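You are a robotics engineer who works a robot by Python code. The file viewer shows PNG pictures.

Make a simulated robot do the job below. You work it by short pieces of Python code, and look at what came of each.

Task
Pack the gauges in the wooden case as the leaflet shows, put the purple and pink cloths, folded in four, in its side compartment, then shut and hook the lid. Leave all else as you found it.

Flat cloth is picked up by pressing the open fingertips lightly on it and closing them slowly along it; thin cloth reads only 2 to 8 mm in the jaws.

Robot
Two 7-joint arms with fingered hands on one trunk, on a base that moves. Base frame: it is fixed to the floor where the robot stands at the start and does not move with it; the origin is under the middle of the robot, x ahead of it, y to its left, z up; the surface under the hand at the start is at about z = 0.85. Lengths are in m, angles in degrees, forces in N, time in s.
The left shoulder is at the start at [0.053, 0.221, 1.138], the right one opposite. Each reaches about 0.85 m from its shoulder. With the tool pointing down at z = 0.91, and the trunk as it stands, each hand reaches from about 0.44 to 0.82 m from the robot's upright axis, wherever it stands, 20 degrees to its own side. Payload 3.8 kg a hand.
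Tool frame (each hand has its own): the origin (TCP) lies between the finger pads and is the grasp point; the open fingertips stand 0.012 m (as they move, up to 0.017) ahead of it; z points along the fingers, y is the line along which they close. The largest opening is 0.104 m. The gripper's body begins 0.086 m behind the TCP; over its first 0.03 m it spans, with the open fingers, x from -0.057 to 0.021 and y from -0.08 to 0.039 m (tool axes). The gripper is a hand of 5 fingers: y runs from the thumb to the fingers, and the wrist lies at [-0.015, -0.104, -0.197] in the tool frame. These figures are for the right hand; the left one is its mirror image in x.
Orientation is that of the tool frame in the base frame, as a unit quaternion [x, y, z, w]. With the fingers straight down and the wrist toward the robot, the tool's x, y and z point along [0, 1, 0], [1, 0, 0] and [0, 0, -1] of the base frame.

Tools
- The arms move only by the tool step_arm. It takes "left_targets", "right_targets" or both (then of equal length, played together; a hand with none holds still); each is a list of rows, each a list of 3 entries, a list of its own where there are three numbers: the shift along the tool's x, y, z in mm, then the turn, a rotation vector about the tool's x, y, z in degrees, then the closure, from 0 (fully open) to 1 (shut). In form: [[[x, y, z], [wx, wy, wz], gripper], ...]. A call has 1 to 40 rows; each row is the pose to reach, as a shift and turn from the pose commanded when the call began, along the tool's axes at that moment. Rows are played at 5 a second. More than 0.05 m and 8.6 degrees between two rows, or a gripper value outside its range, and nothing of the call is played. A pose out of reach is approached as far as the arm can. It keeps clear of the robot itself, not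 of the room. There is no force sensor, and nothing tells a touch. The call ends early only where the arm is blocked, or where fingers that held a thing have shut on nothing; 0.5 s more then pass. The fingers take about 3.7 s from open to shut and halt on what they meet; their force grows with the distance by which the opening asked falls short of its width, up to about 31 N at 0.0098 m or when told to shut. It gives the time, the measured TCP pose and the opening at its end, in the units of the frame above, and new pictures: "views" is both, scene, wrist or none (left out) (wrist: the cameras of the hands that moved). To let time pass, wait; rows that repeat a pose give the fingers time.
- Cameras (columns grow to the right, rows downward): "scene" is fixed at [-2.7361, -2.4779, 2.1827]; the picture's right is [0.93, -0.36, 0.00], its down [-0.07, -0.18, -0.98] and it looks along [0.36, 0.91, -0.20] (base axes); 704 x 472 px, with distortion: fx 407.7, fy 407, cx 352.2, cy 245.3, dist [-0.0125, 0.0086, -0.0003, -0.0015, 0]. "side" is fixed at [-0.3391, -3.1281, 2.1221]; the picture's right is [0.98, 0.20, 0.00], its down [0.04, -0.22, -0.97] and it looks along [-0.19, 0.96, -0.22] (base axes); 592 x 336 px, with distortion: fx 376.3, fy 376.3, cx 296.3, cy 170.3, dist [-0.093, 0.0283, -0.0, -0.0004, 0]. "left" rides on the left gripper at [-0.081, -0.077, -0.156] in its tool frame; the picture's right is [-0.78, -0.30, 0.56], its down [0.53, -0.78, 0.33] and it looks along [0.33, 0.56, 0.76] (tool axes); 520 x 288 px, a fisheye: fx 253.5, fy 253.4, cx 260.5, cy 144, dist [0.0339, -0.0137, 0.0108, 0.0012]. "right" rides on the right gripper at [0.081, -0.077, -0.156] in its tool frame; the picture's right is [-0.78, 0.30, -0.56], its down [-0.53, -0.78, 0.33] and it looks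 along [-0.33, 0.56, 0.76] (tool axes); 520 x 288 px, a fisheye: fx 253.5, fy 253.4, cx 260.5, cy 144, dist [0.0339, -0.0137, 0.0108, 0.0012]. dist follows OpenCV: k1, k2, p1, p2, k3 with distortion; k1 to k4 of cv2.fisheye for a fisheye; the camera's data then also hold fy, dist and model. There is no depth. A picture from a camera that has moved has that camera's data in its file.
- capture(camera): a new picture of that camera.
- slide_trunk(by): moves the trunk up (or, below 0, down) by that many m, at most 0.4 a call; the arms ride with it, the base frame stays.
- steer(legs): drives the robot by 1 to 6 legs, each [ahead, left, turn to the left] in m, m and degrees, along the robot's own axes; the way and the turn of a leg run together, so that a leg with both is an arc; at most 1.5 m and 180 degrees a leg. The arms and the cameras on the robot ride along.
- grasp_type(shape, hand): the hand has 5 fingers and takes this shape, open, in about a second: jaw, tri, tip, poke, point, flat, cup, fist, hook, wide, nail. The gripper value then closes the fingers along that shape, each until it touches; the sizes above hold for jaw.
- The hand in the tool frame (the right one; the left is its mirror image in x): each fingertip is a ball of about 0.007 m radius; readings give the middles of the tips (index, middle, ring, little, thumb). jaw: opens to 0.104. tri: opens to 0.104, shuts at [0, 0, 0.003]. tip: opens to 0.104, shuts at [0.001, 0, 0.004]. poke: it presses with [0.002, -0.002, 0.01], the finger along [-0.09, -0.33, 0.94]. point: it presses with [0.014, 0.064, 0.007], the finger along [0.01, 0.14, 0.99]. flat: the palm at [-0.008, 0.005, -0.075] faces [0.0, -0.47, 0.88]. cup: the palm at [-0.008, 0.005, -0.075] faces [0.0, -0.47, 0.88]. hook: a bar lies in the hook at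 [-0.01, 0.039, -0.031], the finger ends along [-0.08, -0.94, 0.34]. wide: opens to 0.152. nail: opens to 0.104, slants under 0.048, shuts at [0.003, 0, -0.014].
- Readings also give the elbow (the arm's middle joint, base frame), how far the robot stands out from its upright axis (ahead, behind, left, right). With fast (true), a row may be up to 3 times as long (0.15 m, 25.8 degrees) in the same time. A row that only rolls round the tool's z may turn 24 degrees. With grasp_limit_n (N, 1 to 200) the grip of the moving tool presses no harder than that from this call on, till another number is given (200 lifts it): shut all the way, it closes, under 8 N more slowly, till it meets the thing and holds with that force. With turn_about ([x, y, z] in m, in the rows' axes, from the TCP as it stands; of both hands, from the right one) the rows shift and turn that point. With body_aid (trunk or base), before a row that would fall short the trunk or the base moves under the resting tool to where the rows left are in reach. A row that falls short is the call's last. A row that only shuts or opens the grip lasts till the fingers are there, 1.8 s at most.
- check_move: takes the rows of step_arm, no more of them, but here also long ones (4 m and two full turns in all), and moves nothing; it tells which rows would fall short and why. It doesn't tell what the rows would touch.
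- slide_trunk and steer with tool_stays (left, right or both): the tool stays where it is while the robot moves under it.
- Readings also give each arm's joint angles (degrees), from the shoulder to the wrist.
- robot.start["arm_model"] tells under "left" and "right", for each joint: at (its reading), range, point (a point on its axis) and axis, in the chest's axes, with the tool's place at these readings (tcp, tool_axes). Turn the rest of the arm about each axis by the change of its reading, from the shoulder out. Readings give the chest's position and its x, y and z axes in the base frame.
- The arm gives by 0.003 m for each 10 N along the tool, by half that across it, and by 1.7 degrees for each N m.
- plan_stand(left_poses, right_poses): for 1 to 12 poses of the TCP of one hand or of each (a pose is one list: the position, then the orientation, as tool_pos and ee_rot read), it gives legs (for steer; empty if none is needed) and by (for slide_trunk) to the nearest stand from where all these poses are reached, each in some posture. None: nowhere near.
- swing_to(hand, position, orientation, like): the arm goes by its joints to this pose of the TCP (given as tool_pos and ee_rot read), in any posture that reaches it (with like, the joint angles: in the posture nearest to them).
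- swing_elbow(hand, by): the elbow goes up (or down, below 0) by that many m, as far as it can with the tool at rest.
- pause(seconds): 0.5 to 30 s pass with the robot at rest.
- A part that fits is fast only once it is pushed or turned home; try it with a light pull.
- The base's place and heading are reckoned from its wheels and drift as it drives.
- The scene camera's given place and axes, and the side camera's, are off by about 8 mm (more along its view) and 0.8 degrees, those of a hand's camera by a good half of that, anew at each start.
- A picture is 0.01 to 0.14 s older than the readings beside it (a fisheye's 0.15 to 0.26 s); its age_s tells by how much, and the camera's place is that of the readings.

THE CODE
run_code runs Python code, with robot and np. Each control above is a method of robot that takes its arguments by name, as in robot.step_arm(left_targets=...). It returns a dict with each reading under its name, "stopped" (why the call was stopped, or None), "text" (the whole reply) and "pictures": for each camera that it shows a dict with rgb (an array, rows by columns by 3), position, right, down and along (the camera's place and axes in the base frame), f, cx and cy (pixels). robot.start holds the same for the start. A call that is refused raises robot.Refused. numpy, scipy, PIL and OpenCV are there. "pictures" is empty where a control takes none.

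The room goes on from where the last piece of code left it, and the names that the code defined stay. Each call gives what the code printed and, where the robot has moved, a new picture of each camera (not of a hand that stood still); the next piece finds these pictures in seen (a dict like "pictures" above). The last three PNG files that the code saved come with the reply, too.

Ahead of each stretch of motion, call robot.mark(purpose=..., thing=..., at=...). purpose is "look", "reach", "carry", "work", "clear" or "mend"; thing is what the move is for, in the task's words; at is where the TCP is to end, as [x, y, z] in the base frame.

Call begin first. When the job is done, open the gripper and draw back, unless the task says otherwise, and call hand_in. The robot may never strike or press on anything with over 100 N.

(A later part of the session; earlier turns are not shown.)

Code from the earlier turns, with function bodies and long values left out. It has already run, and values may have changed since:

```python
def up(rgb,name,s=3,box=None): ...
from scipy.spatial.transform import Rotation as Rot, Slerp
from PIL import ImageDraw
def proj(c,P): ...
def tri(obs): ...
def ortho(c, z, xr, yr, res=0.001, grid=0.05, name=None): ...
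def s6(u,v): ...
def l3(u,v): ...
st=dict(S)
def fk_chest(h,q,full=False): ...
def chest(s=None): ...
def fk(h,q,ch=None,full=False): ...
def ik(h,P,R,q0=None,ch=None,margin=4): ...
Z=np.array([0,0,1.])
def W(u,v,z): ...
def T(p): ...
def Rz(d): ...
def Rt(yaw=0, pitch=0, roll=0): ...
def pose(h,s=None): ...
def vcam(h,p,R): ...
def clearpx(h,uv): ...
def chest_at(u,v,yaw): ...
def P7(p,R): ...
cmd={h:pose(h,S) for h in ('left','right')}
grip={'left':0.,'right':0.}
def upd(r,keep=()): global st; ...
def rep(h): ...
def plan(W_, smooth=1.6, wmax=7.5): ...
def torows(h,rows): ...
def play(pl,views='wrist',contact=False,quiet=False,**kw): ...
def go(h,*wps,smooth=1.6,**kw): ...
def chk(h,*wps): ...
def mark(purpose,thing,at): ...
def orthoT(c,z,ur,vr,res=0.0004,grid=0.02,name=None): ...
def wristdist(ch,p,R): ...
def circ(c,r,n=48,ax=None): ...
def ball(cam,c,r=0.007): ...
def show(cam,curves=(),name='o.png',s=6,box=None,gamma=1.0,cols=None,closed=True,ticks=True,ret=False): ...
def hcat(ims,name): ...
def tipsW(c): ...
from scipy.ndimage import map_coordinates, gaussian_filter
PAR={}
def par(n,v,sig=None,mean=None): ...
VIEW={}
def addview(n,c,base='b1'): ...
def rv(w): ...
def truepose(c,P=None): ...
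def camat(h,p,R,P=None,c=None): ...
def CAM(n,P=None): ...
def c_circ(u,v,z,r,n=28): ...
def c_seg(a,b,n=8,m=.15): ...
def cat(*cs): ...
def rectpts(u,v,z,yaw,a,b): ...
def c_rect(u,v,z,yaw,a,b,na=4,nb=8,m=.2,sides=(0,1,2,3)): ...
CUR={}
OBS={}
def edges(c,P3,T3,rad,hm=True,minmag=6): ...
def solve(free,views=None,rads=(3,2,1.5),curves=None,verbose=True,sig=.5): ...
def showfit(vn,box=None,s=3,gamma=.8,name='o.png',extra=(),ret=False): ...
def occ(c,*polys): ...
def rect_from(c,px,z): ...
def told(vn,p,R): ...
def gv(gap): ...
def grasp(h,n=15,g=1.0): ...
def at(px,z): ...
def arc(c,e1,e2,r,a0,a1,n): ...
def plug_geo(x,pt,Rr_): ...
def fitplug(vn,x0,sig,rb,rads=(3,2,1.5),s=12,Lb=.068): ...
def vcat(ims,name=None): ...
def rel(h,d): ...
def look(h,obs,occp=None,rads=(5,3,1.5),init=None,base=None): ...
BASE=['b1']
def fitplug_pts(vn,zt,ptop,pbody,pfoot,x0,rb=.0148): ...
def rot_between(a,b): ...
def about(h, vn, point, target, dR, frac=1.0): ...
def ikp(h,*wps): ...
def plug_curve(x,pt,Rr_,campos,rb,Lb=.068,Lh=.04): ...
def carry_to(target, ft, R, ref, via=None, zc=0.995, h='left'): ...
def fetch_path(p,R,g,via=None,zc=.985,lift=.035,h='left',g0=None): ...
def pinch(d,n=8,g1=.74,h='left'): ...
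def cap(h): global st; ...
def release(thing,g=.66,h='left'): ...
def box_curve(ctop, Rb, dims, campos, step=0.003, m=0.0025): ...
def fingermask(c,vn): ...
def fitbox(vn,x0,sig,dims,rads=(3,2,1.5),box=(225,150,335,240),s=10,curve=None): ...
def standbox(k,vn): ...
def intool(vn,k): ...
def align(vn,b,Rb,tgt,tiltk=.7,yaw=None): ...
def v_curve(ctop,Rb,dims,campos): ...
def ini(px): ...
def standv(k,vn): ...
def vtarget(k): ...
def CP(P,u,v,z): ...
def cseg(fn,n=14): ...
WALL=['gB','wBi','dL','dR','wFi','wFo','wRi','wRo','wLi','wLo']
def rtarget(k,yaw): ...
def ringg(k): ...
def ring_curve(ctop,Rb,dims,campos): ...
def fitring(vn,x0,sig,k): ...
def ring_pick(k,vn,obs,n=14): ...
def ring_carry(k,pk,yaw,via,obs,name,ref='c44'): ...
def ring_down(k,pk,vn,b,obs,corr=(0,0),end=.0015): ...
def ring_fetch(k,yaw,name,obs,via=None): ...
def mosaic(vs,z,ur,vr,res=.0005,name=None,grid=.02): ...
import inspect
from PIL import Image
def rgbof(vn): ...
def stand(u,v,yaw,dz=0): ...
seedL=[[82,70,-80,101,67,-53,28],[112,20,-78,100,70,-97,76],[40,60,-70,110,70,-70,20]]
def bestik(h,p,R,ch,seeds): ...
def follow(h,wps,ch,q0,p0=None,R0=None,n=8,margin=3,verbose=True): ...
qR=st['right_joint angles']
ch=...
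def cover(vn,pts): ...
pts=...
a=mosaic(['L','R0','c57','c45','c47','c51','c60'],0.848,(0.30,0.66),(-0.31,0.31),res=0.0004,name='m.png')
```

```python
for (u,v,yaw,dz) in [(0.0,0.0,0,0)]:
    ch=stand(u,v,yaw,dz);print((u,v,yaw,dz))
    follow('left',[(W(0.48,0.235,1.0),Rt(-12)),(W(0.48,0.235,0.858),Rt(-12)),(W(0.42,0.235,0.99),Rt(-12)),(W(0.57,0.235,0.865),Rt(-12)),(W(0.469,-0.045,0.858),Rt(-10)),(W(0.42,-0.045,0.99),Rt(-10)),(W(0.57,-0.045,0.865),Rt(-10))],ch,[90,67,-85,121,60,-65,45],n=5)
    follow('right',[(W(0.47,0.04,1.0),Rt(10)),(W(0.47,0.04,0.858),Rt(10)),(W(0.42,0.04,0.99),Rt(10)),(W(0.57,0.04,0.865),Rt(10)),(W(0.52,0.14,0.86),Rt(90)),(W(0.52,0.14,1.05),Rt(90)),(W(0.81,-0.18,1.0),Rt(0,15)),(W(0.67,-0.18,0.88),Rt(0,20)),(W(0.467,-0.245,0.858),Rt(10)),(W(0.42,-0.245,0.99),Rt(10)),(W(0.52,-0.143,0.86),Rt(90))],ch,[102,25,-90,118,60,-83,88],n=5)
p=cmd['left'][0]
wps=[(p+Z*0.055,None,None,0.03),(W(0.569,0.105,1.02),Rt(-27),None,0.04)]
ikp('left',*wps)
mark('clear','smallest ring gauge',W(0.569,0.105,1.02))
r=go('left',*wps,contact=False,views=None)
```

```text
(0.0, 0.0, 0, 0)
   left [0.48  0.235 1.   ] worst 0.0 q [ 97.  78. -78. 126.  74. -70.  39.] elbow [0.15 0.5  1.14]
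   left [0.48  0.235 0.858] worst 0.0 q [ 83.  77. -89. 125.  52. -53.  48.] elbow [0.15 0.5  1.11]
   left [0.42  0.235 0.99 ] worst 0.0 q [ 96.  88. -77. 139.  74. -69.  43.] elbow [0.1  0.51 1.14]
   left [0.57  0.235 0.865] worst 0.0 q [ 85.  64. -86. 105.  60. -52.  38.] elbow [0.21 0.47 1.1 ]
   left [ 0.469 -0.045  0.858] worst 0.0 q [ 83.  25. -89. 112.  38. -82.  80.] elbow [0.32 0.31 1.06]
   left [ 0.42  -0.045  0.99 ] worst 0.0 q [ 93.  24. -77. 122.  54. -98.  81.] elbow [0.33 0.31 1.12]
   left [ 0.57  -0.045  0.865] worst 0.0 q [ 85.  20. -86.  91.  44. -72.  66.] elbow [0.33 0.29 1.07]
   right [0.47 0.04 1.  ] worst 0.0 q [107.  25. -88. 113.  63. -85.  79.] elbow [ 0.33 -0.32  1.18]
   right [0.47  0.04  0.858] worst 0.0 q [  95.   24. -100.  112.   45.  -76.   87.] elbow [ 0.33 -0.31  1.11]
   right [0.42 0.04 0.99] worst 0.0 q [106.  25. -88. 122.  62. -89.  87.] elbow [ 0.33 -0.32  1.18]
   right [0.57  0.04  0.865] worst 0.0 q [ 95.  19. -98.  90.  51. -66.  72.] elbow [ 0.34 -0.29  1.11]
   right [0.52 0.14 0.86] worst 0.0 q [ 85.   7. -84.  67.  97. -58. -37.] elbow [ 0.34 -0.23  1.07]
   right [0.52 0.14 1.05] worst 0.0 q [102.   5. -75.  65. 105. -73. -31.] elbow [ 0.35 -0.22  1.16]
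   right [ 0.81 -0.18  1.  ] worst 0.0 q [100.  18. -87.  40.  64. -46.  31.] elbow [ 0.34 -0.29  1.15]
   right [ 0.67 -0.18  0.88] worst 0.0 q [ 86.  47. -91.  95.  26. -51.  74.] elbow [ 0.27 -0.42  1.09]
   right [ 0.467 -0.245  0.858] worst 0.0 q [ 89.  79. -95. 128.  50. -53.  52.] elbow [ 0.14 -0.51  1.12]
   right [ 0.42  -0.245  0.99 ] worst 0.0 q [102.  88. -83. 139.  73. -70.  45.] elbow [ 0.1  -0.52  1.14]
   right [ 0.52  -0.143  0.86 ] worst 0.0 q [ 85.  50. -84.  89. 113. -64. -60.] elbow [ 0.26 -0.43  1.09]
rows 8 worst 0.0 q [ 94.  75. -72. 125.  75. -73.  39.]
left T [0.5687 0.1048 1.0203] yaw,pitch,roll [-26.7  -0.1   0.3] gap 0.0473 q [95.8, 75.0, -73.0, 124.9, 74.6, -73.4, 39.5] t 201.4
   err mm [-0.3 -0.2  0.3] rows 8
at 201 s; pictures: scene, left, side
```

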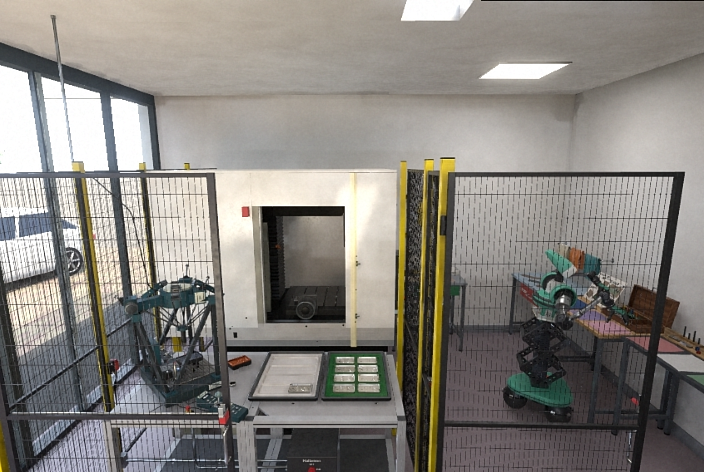

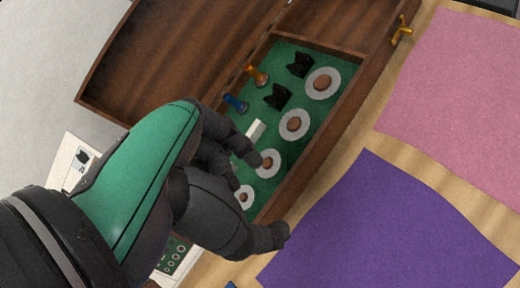

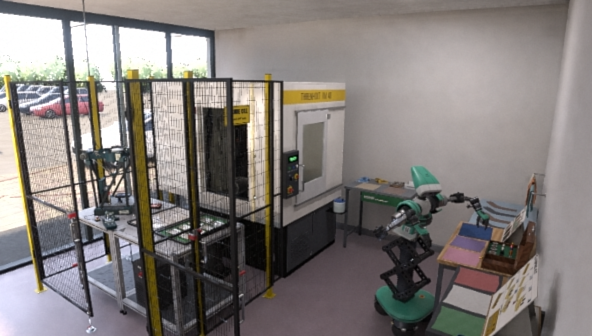

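```python
print(WALL, list(CUR.keys()))
vn=look('left',WALL,init='c60');print(vn)
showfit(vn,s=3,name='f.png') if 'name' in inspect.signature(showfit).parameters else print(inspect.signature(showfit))
print({k:np.round(v,4) for k,v in PAR.items() if k[0] in 'bm' or k=='vc61'})
```

```text
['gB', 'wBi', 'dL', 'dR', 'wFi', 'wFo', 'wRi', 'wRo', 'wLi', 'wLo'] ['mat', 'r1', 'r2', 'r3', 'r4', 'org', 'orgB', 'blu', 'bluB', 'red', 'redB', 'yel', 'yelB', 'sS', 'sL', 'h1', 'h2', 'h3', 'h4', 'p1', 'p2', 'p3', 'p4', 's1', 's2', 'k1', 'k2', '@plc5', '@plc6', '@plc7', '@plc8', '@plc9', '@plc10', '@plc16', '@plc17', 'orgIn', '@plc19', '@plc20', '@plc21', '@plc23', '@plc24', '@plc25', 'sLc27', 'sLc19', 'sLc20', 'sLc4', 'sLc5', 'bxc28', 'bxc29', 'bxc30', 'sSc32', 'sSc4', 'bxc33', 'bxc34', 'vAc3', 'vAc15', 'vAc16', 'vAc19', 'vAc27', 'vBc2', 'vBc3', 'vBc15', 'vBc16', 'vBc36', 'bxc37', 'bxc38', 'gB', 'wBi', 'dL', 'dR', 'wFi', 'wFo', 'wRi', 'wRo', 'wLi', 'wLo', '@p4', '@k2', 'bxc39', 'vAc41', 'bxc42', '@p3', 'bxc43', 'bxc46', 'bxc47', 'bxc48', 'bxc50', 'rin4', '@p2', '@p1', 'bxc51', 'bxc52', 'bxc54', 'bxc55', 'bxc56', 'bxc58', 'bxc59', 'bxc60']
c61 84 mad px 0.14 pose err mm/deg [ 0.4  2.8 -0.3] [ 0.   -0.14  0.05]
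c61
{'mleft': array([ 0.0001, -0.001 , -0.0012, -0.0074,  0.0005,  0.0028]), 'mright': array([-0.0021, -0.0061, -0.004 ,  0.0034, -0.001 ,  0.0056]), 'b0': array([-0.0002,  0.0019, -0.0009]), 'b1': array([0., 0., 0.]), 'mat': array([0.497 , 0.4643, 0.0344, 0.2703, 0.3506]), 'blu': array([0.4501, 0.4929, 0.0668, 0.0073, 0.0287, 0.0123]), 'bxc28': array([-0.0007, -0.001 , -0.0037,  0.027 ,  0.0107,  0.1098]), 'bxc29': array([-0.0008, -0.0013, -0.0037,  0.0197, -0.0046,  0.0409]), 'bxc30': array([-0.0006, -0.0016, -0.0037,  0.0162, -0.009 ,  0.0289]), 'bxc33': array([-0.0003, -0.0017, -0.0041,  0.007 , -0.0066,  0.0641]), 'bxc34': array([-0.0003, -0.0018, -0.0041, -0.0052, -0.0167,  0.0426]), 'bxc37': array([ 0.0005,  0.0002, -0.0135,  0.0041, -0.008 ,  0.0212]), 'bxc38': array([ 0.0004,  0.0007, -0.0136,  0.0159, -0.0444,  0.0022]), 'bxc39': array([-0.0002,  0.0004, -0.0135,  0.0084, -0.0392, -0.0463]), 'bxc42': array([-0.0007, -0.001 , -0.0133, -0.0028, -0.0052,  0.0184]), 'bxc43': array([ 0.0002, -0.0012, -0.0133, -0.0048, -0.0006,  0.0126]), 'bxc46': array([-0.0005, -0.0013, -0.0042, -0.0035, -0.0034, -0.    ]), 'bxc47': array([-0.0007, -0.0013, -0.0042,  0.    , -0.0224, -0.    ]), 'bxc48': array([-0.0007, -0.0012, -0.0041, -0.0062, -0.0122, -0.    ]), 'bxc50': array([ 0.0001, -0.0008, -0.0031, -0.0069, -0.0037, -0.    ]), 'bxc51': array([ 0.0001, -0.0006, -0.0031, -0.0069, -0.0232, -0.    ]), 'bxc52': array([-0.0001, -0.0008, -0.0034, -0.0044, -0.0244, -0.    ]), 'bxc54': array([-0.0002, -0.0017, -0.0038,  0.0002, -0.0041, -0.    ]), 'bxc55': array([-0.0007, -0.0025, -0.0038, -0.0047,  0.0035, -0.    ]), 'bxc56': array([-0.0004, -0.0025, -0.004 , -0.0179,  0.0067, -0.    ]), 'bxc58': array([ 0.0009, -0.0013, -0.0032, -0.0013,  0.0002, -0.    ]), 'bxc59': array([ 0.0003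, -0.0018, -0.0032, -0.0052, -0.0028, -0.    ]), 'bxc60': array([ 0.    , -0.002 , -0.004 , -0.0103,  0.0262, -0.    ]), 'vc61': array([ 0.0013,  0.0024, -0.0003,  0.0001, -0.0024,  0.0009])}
at 201 s; pictures: f.png
```

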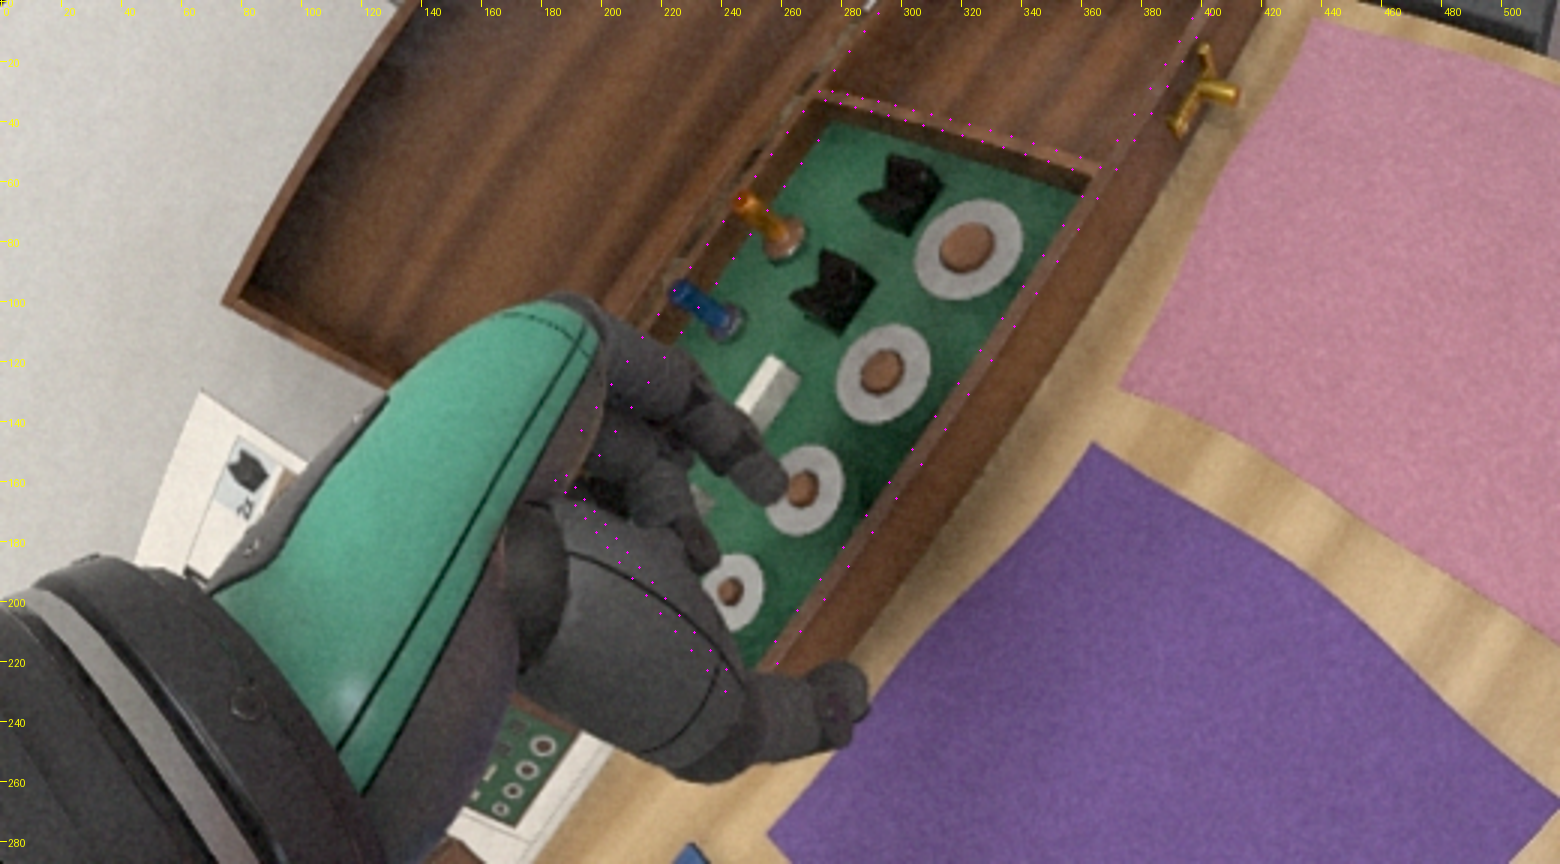

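```python
mark('reach','purple cloth',W(0.48,0.235,1.02))
upd(robot.grasp_type(shape='jaw',hand='left'));grip['left']=0
b=st['robot x, y, heading'];print(T(np.array([b[0],b[1],0])),b[2]+21)
r=upd(robot.steer(legs=[[-0.044,-0.009,14.9]]));print(r['stopped'])
b=st['robot x, y, heading'];print(T(np.array([b[0],b[1],0])),b[2]+21);rep('left');rep('right')
par('b2',np.zeros(3),[.01,.01,.02]);BASE[0]='b2'
vn=look('left',[]);print(vn)
showfit(vn,s=3,name='f.png')
```

```text
[0.0448 0.0036 0.    ] -14.899999999999999
None
[0.0043 0.0003 0.    ] 0.10000000000000142
left T [0.4826 0.2317 1.0193] yaw,pitch,roll [-12.   -0.3   0.2] gap 0.0976 q [95.7, 75.0, -72.9, 124.8, 74.7, -73.3, 39.3] t 203.7
right T [ 0.3494 -0.4858  1.0593] yaw,pitch,roll [ 0.2 -0.2  0.1] gap 0.1037 q [-21.8, 60.6, 71.2, 121.2, 81.4, -96.8, 3.2] t 203.7
c62
at 204 s; pictures: scene, right, left, side, f.png
```

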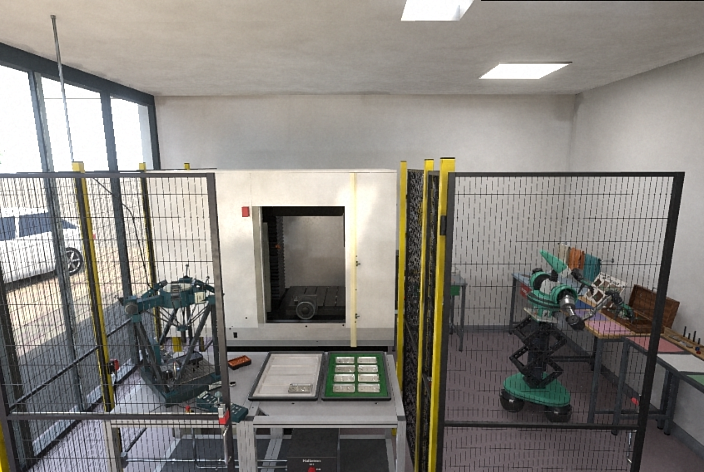

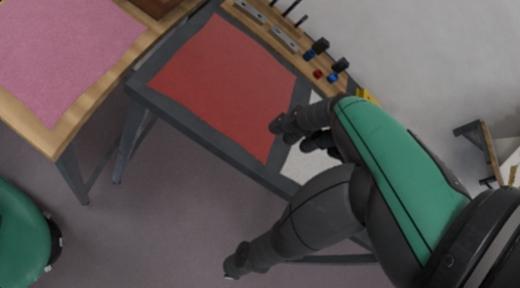

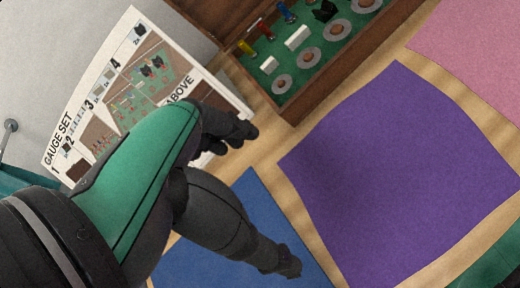

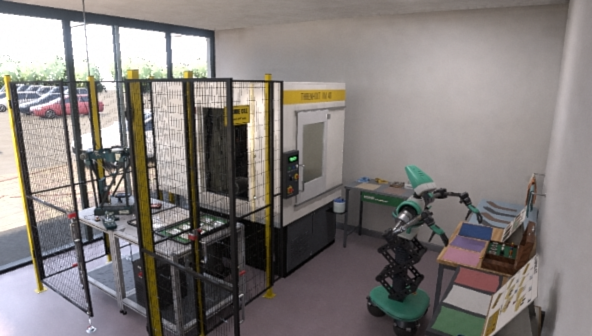

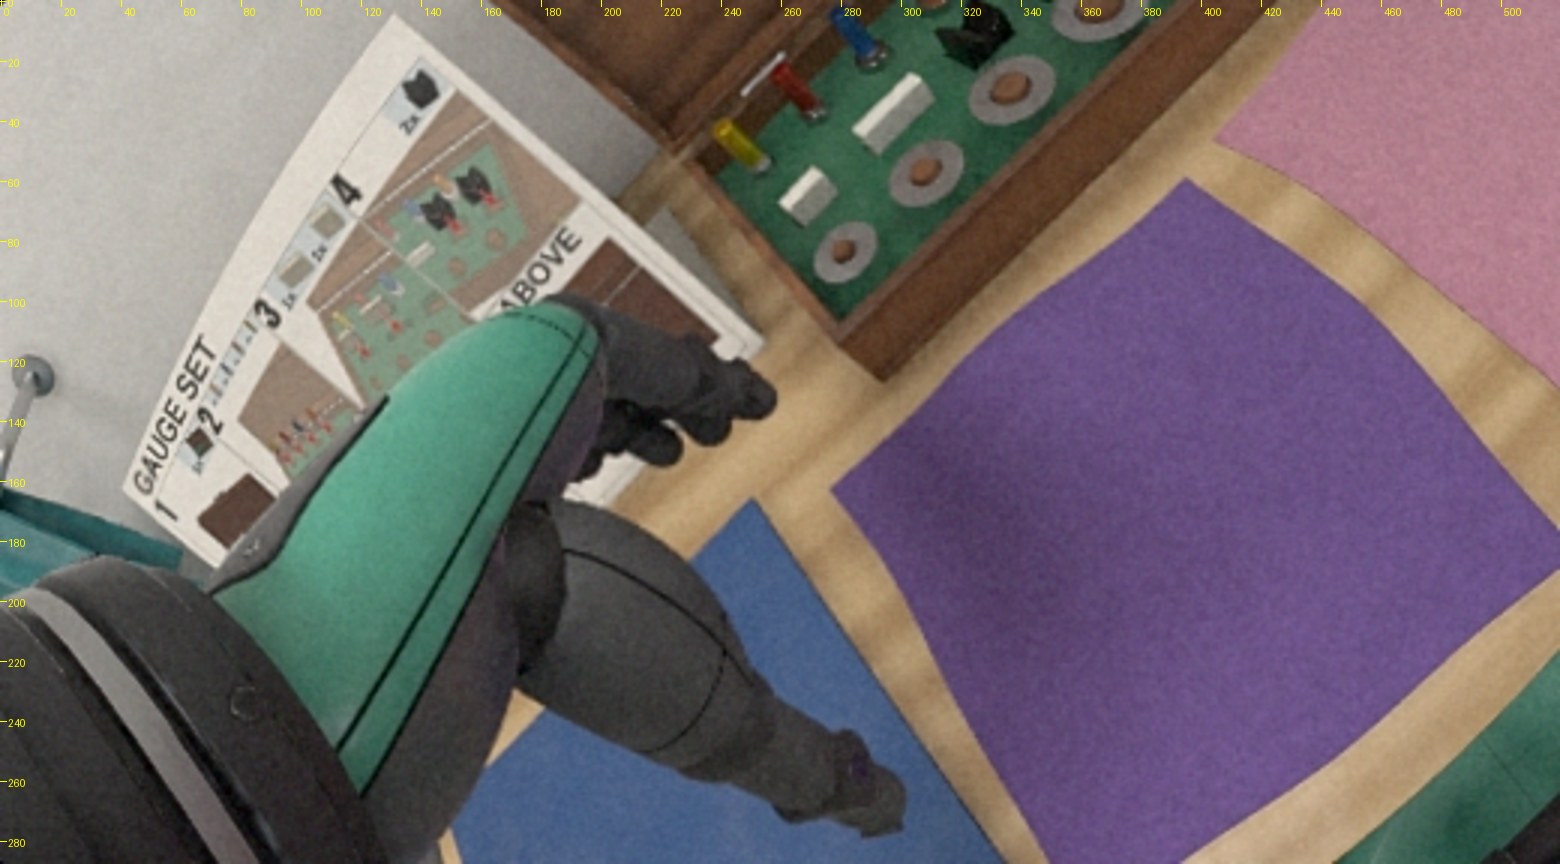

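```python
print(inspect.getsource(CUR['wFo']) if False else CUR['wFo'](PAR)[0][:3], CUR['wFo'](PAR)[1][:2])
OBS['c62']=WALL+['mat']
PAR['vc62']=np.zeros(6);PAR['b2']=np.array([0.0013,0.0024,0.0])
solve(['b2','vc62'],['c62'],rads=(6,4,2,1.5));print(PAR['b2'])
showfit('c62',s=3,name='f.png')
print('true-told at TCP',(T(truepose(VIEW['c62'])[0])-T(VIEW['c62']['pose'][0])).round(4))
mosaic(['c62','c61'],0.848,(0.30,0.66),(-0.31,0.31),res=0.0004,name='m.png')
```

```text
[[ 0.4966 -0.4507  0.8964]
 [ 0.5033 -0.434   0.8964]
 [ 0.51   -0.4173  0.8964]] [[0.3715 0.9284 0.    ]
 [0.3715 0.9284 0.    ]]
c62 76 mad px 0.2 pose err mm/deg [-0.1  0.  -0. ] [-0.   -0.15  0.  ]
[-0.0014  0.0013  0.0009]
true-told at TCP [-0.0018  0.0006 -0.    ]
at 204 s; pictures: f.png, m.png
```

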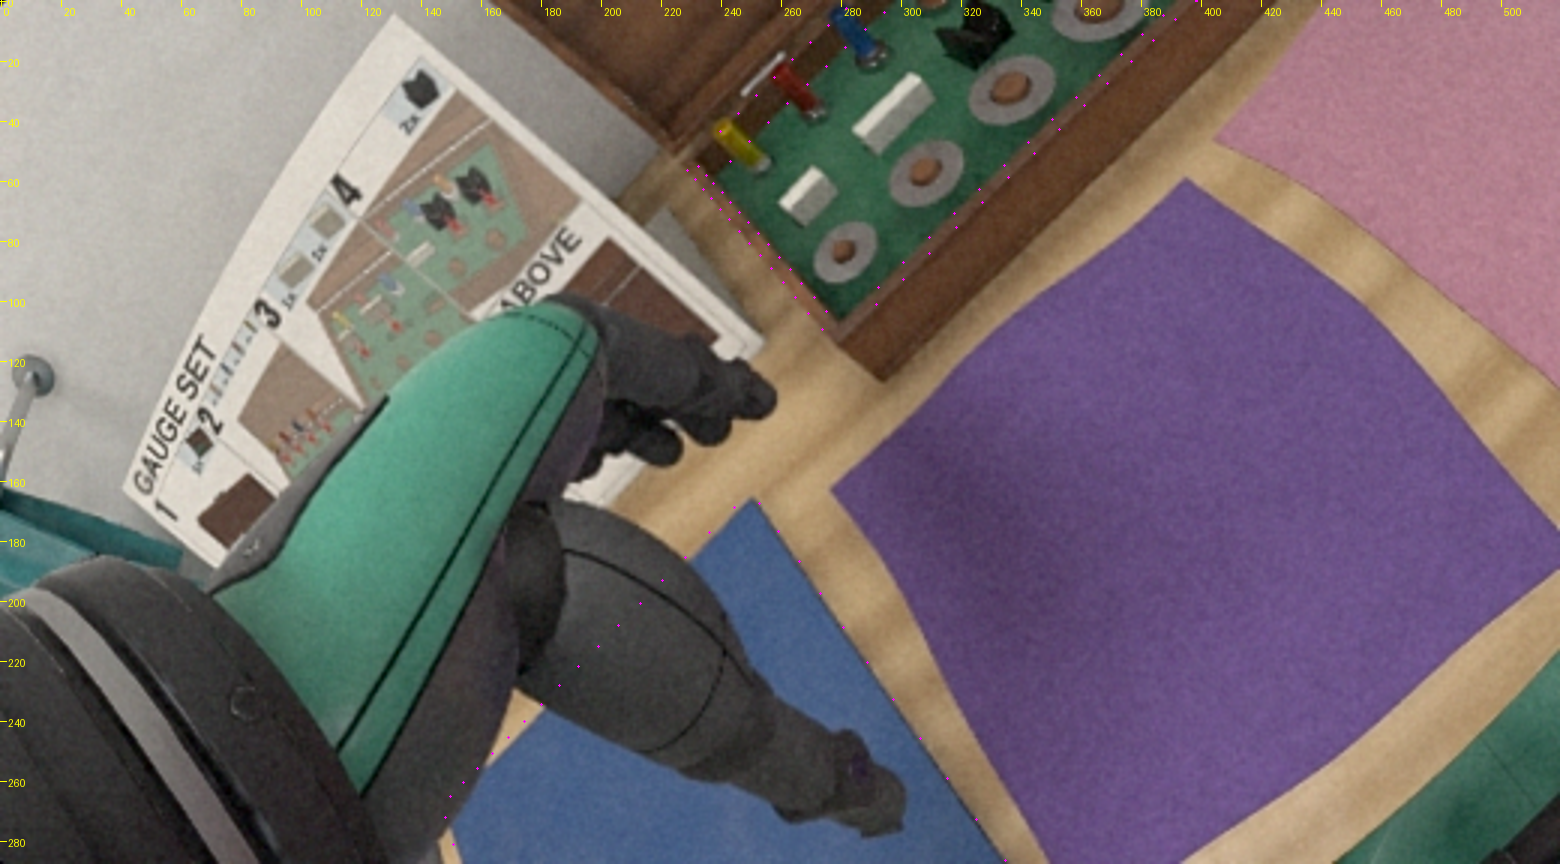

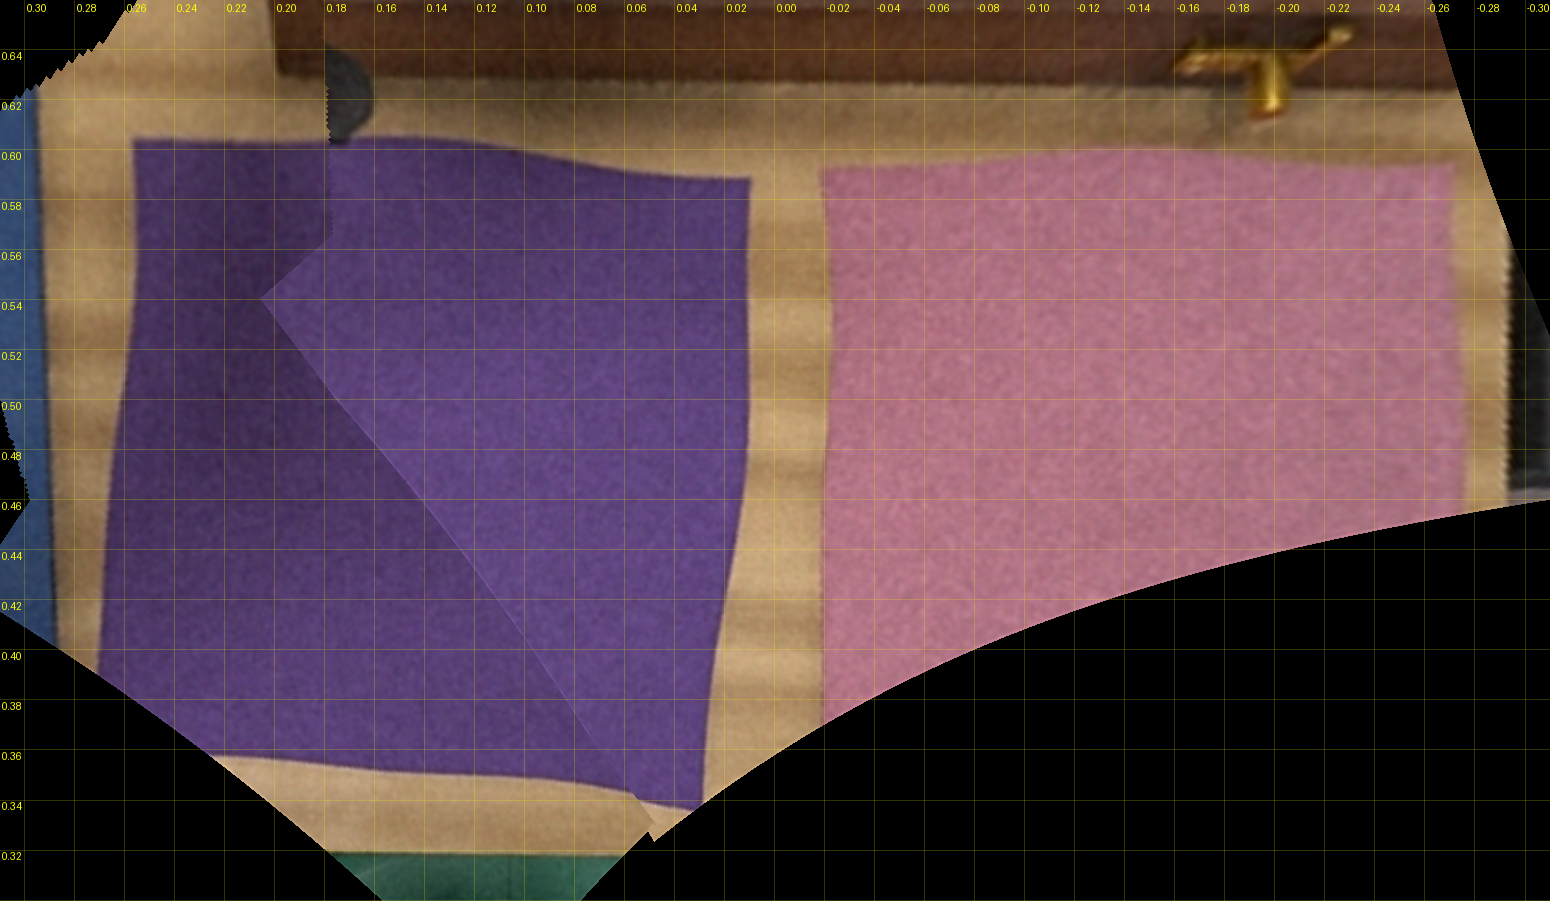

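```python
from scipy.interpolate import splprep, splev
def polycurve(pts,z,n=14,trim=0.06):
    pts=np.array(pts,float);tck,_=splprep(pts.T,s=0,k=min(3,len(pts)-1));t=np.linspace(trim,1-trim,n)
    a=np.array(splev(t,tck)).T;d=np.array(splev(t,tck,der=1)).T;d/=np.linalg.norm(d,axis=1)[:,None]
    return np.array([W(x,y,z) for x,y in a]),np.array([W(x,y,0) for x,y in d])
def trace(name,a,b,views,z=0.848,n=14):
    # refine a cloth edge between two corners from the given views
    a=np.array(a);b=np.array(b);t=np.linspace(0.04,0.96,n);P=a+(b-a)*t[:,None];d=(b-a)/np.linalg.norm(b-a);nn=np.array([-d[1],d[0]])
    off=np.full(n,np.nan);s=np.arange(-0.012,0.012,0.0002)
    for i in range(n):
        res=[]
        for vn in views:
            c=CAM(vn);X=np.array([W(*(P[i]+k*nn),z) for k in s]);uv=proj(c,X)
            if not ((clearpx(c['hand'],uv)>0).all() and (uv[:,0]>2).all() and (uv[:,0]<517).all() and (uv[:,1]>2).all() and (uv[:,1]<285).all()): continue
            col=np.stack([map_coordinates(c['sm'][...,k],[uv[:,1],uv[:,0]],order=1) for k in range(3)],-1)
            f=(col[:,2]-col[:,1])/col.sum(1);m=(f[:10].mean()+f[-10:].mean())/2
            if abs(f[:10].mean()-f[-10:].mean())<0.05: continue
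            res.append(s[np.argmin(abs(f-m))])
        if res: off[i]=np.median(res)
    ok=~np.isnan(off);co=np.polyfit(t[ok],off[ok],min(5,ok.sum()-1));tt=np.linspace(t[ok][0],t[ok][-1],9)
    pts=a+(b-a)*tt[:,None]+np.polyval(co,tt)[:,None]*nn
    cv=polycurve(pts,z,trim=0.0);CUR[name]=lambda P,cv=cv:cv
    print(name,ok.sum(),pts[[0,4,8]].round(4).tolist())
vs=['c62','c61','L','c47','c51','c57','c45']
trace('puF',(0.604,0.256),(0.589,0.009),vs);trace('puR',(0.589,0.009),(0.335,0.029),vs);trace('puN',(0.335,0.029),(0.356,0.274),vs);trace('puL',(0.356,0.274),(0.604,0.256),vs)
trace('piF',(0.593,-0.019),(0.595,-0.271),vs);trace('piL',(0.344,-0.018),(0.593,-0.019),vs);trace('piR',(0.595,-0.271),(0.339,-0.267),vs)
PU=['puF','puR','puN','puL'];PI=['piF','piL','piR']
chk('right',(W(0.465,-0.02,1.0),Rt(6),None,0.045))
print(robot.check_move.__doc__)
```

```text
puF 14 [[0.6073, 0.2459], [0.6037, 0.1321], [0.5894, 0.0189]]
puR 13 [[0.5788, 0.0099], [0.4705, 0.0122], [0.3632, 0.028]]
puN 13 [[0.3428, 0.0557], [0.3538, 0.1595], [0.3566, 0.2641]]
puL 14 [[0.3659, 0.2726], [0.4799, 0.2632], [0.594, 0.2554]]
piF 14 [[0.5949, -0.0291], [0.6018, -0.1449], [0.5957, -0.2609]]
piL 14 [[0.354, -0.0171], [0.4685, -0.0198], [0.583, -0.0195]]
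piR 7 [[0.5848, -0.2714], [0.5304, -0.2733], [0.476, -0.2753]]
13 every row is in reach
right fingertips at the last pose, as now bent (base frame): [[0.484, -0.194, 0.998], [0.481, -0.211, 0.997], [0.476, -0.227, 1.001], [0.471, -0.241, 1.02], [0.37, -0.17, 0.999]]
None
at 206 s; pictures: scene, side
```

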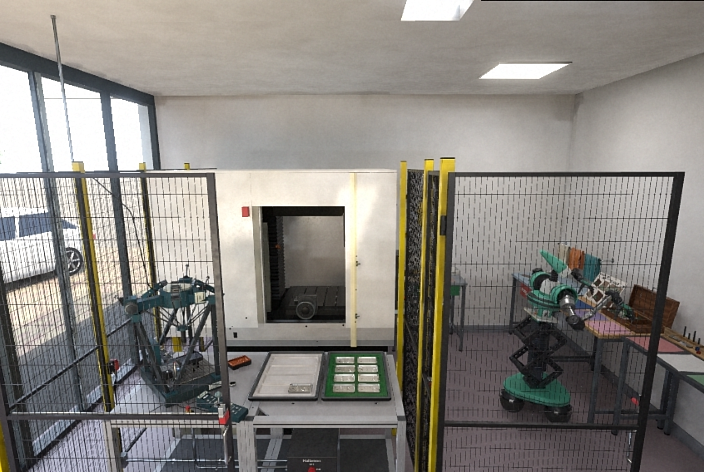

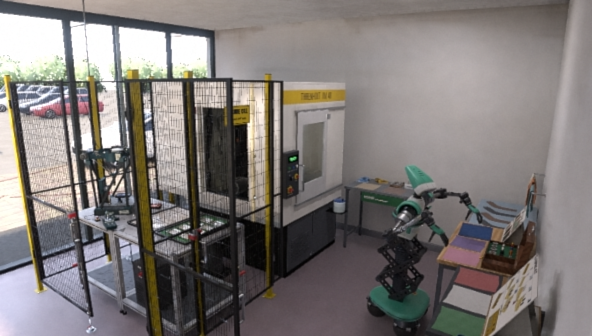

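```python
def chk2(L=None,R=None,n=900):
    a={}
    if L: a['left_targets']=torows('left',[(p,r,0.6) for p,r in L])
    if R: a['right_targets']=torows('right',[(p,r,0.6) for p,r in R])
    t=robot.check_move(**a)['text'];print('\n'.join(l for l in t.split('\n') if 'fingertips at' not in l)[:n]);print('--')
for dy in (0,4,8):
    RL,RR=Rt(-4-dy),Rt(-4+dy)
    L=[(W(.481,.238,1.0),RL),(W(.481,.238,.86),RL),(W(.43,.238,.99),RL),(W(.575,.238,.87),RL),(W(.5,.33,1.0),RL),(W(.5,.33,1.0),RL),(W(.5,.33,1.0),RL),(W(.5,.33,1.0),RL),(W(.5,.33,1.0),RL)]
    R=[(W(.465,-.02,1.0),RR),(W(.465,.037,.86),RR),(W(.414,.037,.99),RR),(W(.56,.037,.87),RR),(W(.55,.04,.93),RR),(W(.52,.14,.86),Rt(86)),(W(.52,.14,1.04),Rt(86)),(W(.81,-.18,1.0),Rt(0,15)),(W(.67,-.18,.88),Rt(0,15))]
    print(dy);chk2(L,R)
```

```text
0
every row is in reach
--
4
right hand would fall short: row 2, 3, 4, 5, 6, 7, 8, 9 (row 2: joint 1, 2 at its end (1 is at the shoulder); short by 0.142 m and 0.0 degrees; another posture of the arm reaches the last pose; with body_aid the robot looks for a place from which the rows are in reach)
--
8
right hand would fall short: row 2, 3, 4, 5, 6, 7, 8, 9 (row 2: joint 1, 2 at its end (1 is at the shoulder); short by 0.127 m and 0.0 degrees; another posture of the arm reaches the last pose; with body_aid the robot looks for a place from which the rows are in reach)
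--
at 209 s; pictures: scene, side
```

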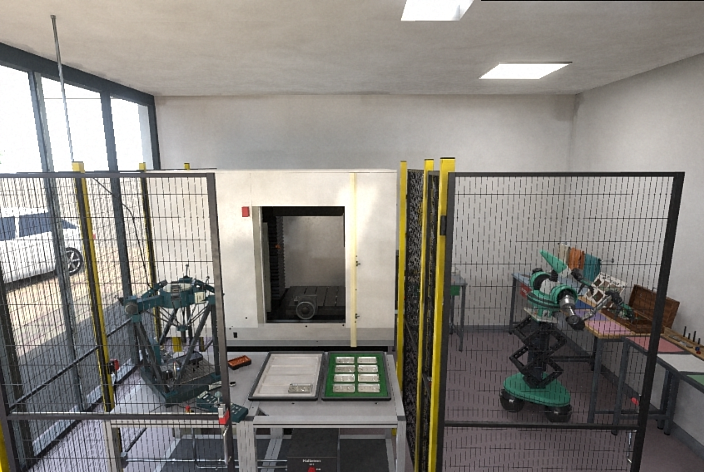

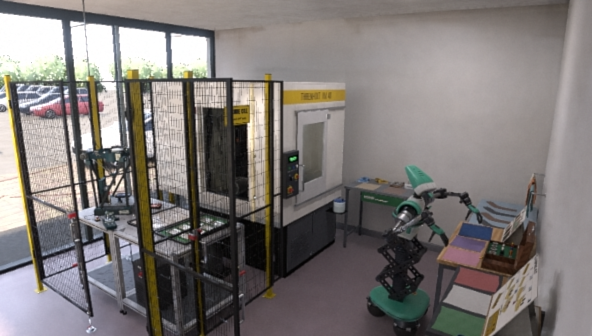

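```python
P=W(0.465,-0.02,1.02);RR=Rt(0)
q1,e,ea=ik('right',P,RR,[98,35,-82,120,65,-80,70]);print(q1.round(),e,ea)
q0=np.array(st['right_joint angles'])
for t in np.linspace(0,1,11):
    p,R,J=fk('right',q0+(q1-q0)*t,None,True);print(round(t,1),T(p).round(2),'elbow',T(J[3]).round(2),'wrist',T(J[5]).round(2))
```

```text
[104.  33. -82. 119.  63. -94.  83.] 5.540595747693595e-05 1.7161670607668833e-05
0.0 [ 0.35 -0.49  1.06] elbow [ 0.   -0.49  1.03] wrist [ 0.25 -0.5   1.26]
0.1 [ 0.38 -0.45  1.03] elbow [ 0.03 -0.48  1.01] wrist [ 0.28 -0.49  1.23]
0.2 [ 0.41 -0.4   1.02] elbow [ 0.07 -0.47  0.99] wrist [ 0.31 -0.47  1.21]
0.3 [ 0.44 -0.33  1.02] elbow [ 0.1  -0.46  0.98] wrist [ 0.35 -0.43  1.2 ]
0.4 [ 0.46 -0.27  1.02] elbow [ 0.15 -0.45  0.98] wrist [ 0.38 -0.37  1.2 ]
0.5 [ 0.47 -0.2   1.03] elbow [ 0.19 -0.43  0.99] wrist [ 0.4  -0.31  1.21]
0.6 [ 0.47 -0.13  1.04] elbow [ 0.23 -0.42  1.01] wrist [ 0.41 -0.25  1.22]
0.7 [ 0.47 -0.08  1.05] elbow [ 0.26 -0.4   1.04] wrist [ 0.4  -0.18  1.24]
0.8 [ 0.46 -0.04  1.04] elbow [ 0.29 -0.39  1.08] wrist [ 0.39 -0.12  1.24]
0.9 [ 0.46 -0.02  1.03] elbow [ 0.31 -0.37  1.12] wrist [ 0.37 -0.07  1.23]
1.0 [ 0.47 -0.02  1.02] elbow [ 0.31 -0.36  1.17] wrist [ 0.36 -0.04  1.22]
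at 209 s; pictures: none, as the robot has not moved
```

```python
mark('reach','purple cloth',P)
r=upd(robot.swing_to(hand='right',position=[float(x) for x in P],orientation=[float(x) for x in Rot.from_matrix(RR).as_quat()],like=[float(x) for x in q1]))
print(r['stopped']);rep('right');rep('left')
vr=look('right',[]);print(vr)
OBS[vr]=WALL+PU+PI
showfit(vr,s=3,name='f.png')
vl=look('left',[]);up(VIEW[vl]['rgb'],'g.png',2)
```

```text
None
right T [ 0.4655 -0.0206  1.0191] yaw,pitch,roll [ 0.2 -0.2 -0. ] gap 0.1037 q [106.7, 33.7, -84.4, 119.0, 64.1, -92.1, 83.5] t 213.1
left T [0.4822 0.2315 1.0196] yaw,pitch,roll [-12.   -0.3   0.2] gap 0.0976 q [95.8, 75.0, -72.8, 124.8, 74.8, -73.4, 39.3] t 213.1
c63
at 215 s; pictures: scene, right, side, f.png, g.png
```

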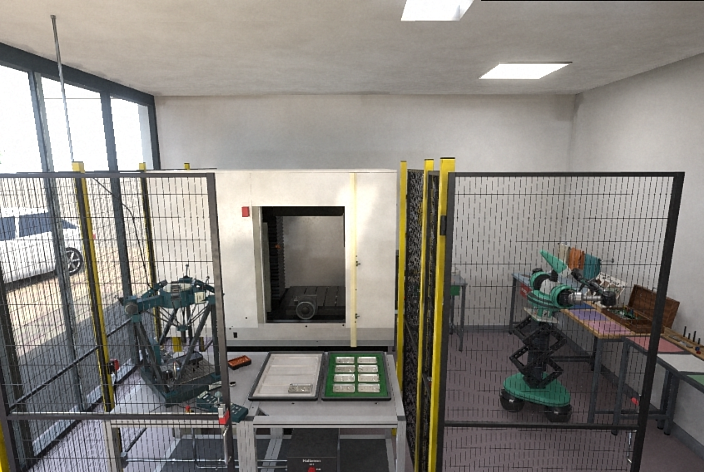

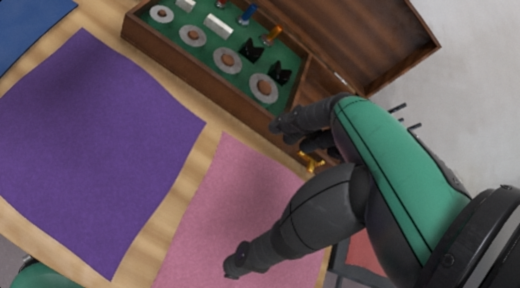

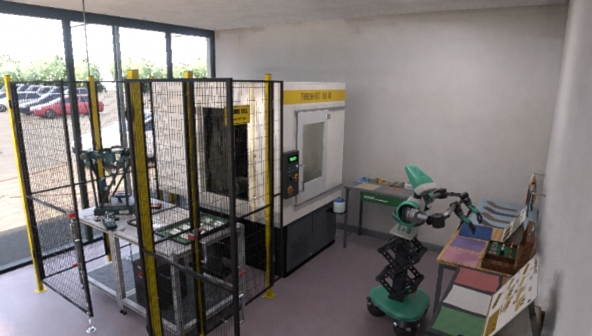

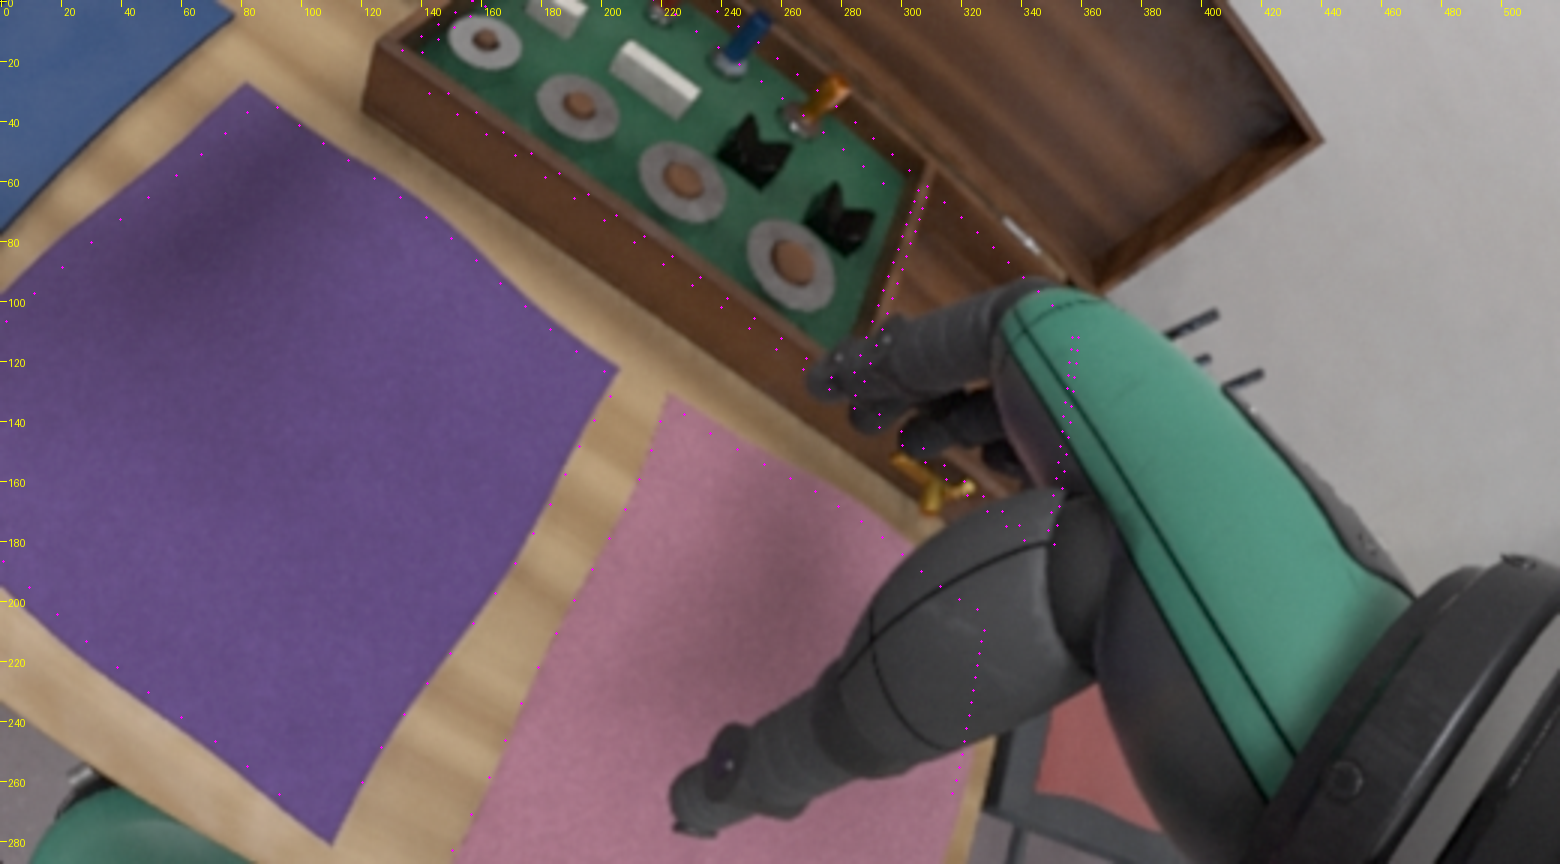

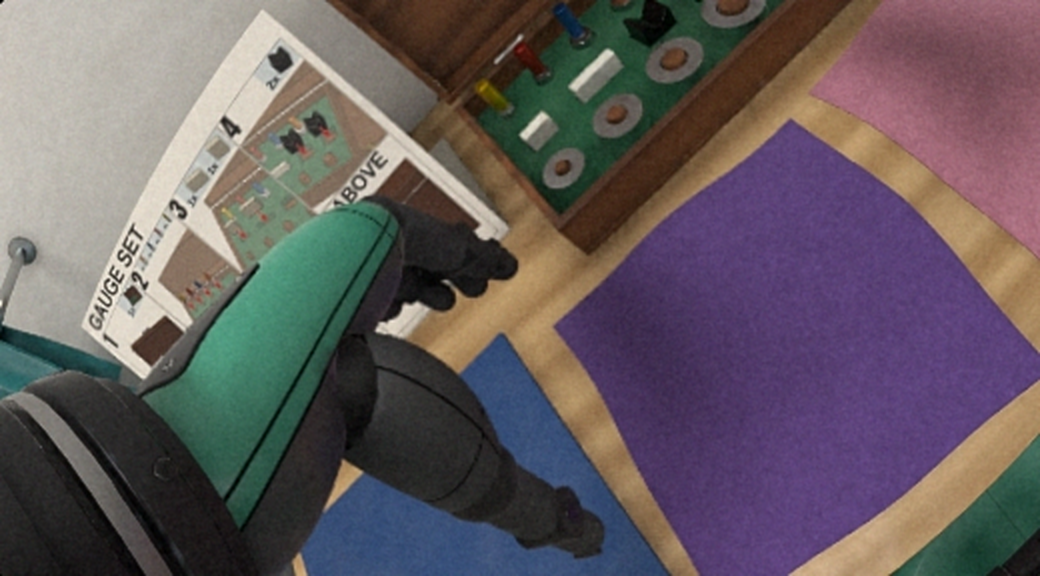

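```python
Lc=VIEW['L'];Rc=VIEW['c63'];print(Lc['tips'],Rc['tips'])
A=Lc['rgb'];B=Rc['rgb'][:,::-1]
def gam(x,g=0.55): return (255*(x/255.)**g).astype(np.uint8)
def grid(im,box,s):
    x0,y0,x1,y1=box;I=Image.fromarray(gam(im[y0:y1,x0:x1])).resize(((x1-x0)*s,(y1-y0)*s),Image.BICUBIC);d=ImageDraw.Draw(I)
    for x in range(int(np.ceil(x0/20))*20,x1,20): d.line([((x-x0+.5)*s,0),((x-x0+.5)*s,8)],fill='yellow');d.text(((x-x0+.5)*s+2,8),str(x),fill='yellow')
    for y in range(int(np.ceil(y0/20))*20,y1,20): d.line([(0,(y-y0+.5)*s),(8,(y-y0+.5)*s)],fill='yellow');d.text((10,(y-y0+.5)*s),str(y),fill='yellow')
    return I
grid(A,(0,80,320,288),5).save('a.png');grid(np.ascontiguousarray(B),(0,80,320,288),5).save('b.png')
```

```text
[[-0.0062, 0.0581, 0.0028], [0.0108, 0.0593, 0.0041], [0.0278, 0.0602, -0.0005], [0.0438, 0.0566, -0.0187], [-0.0003, -0.0587, 0.0019]] [[0.006, 0.058, 0.0034], [-0.0107, 0.0586, 0.0041], [-0.028, 0.0589, -0.0002], [-0.0433, 0.0572, -0.0193], [0.0006, -0.059, 0.0023]]
at 215 s; pictures: a.png, b.png
```

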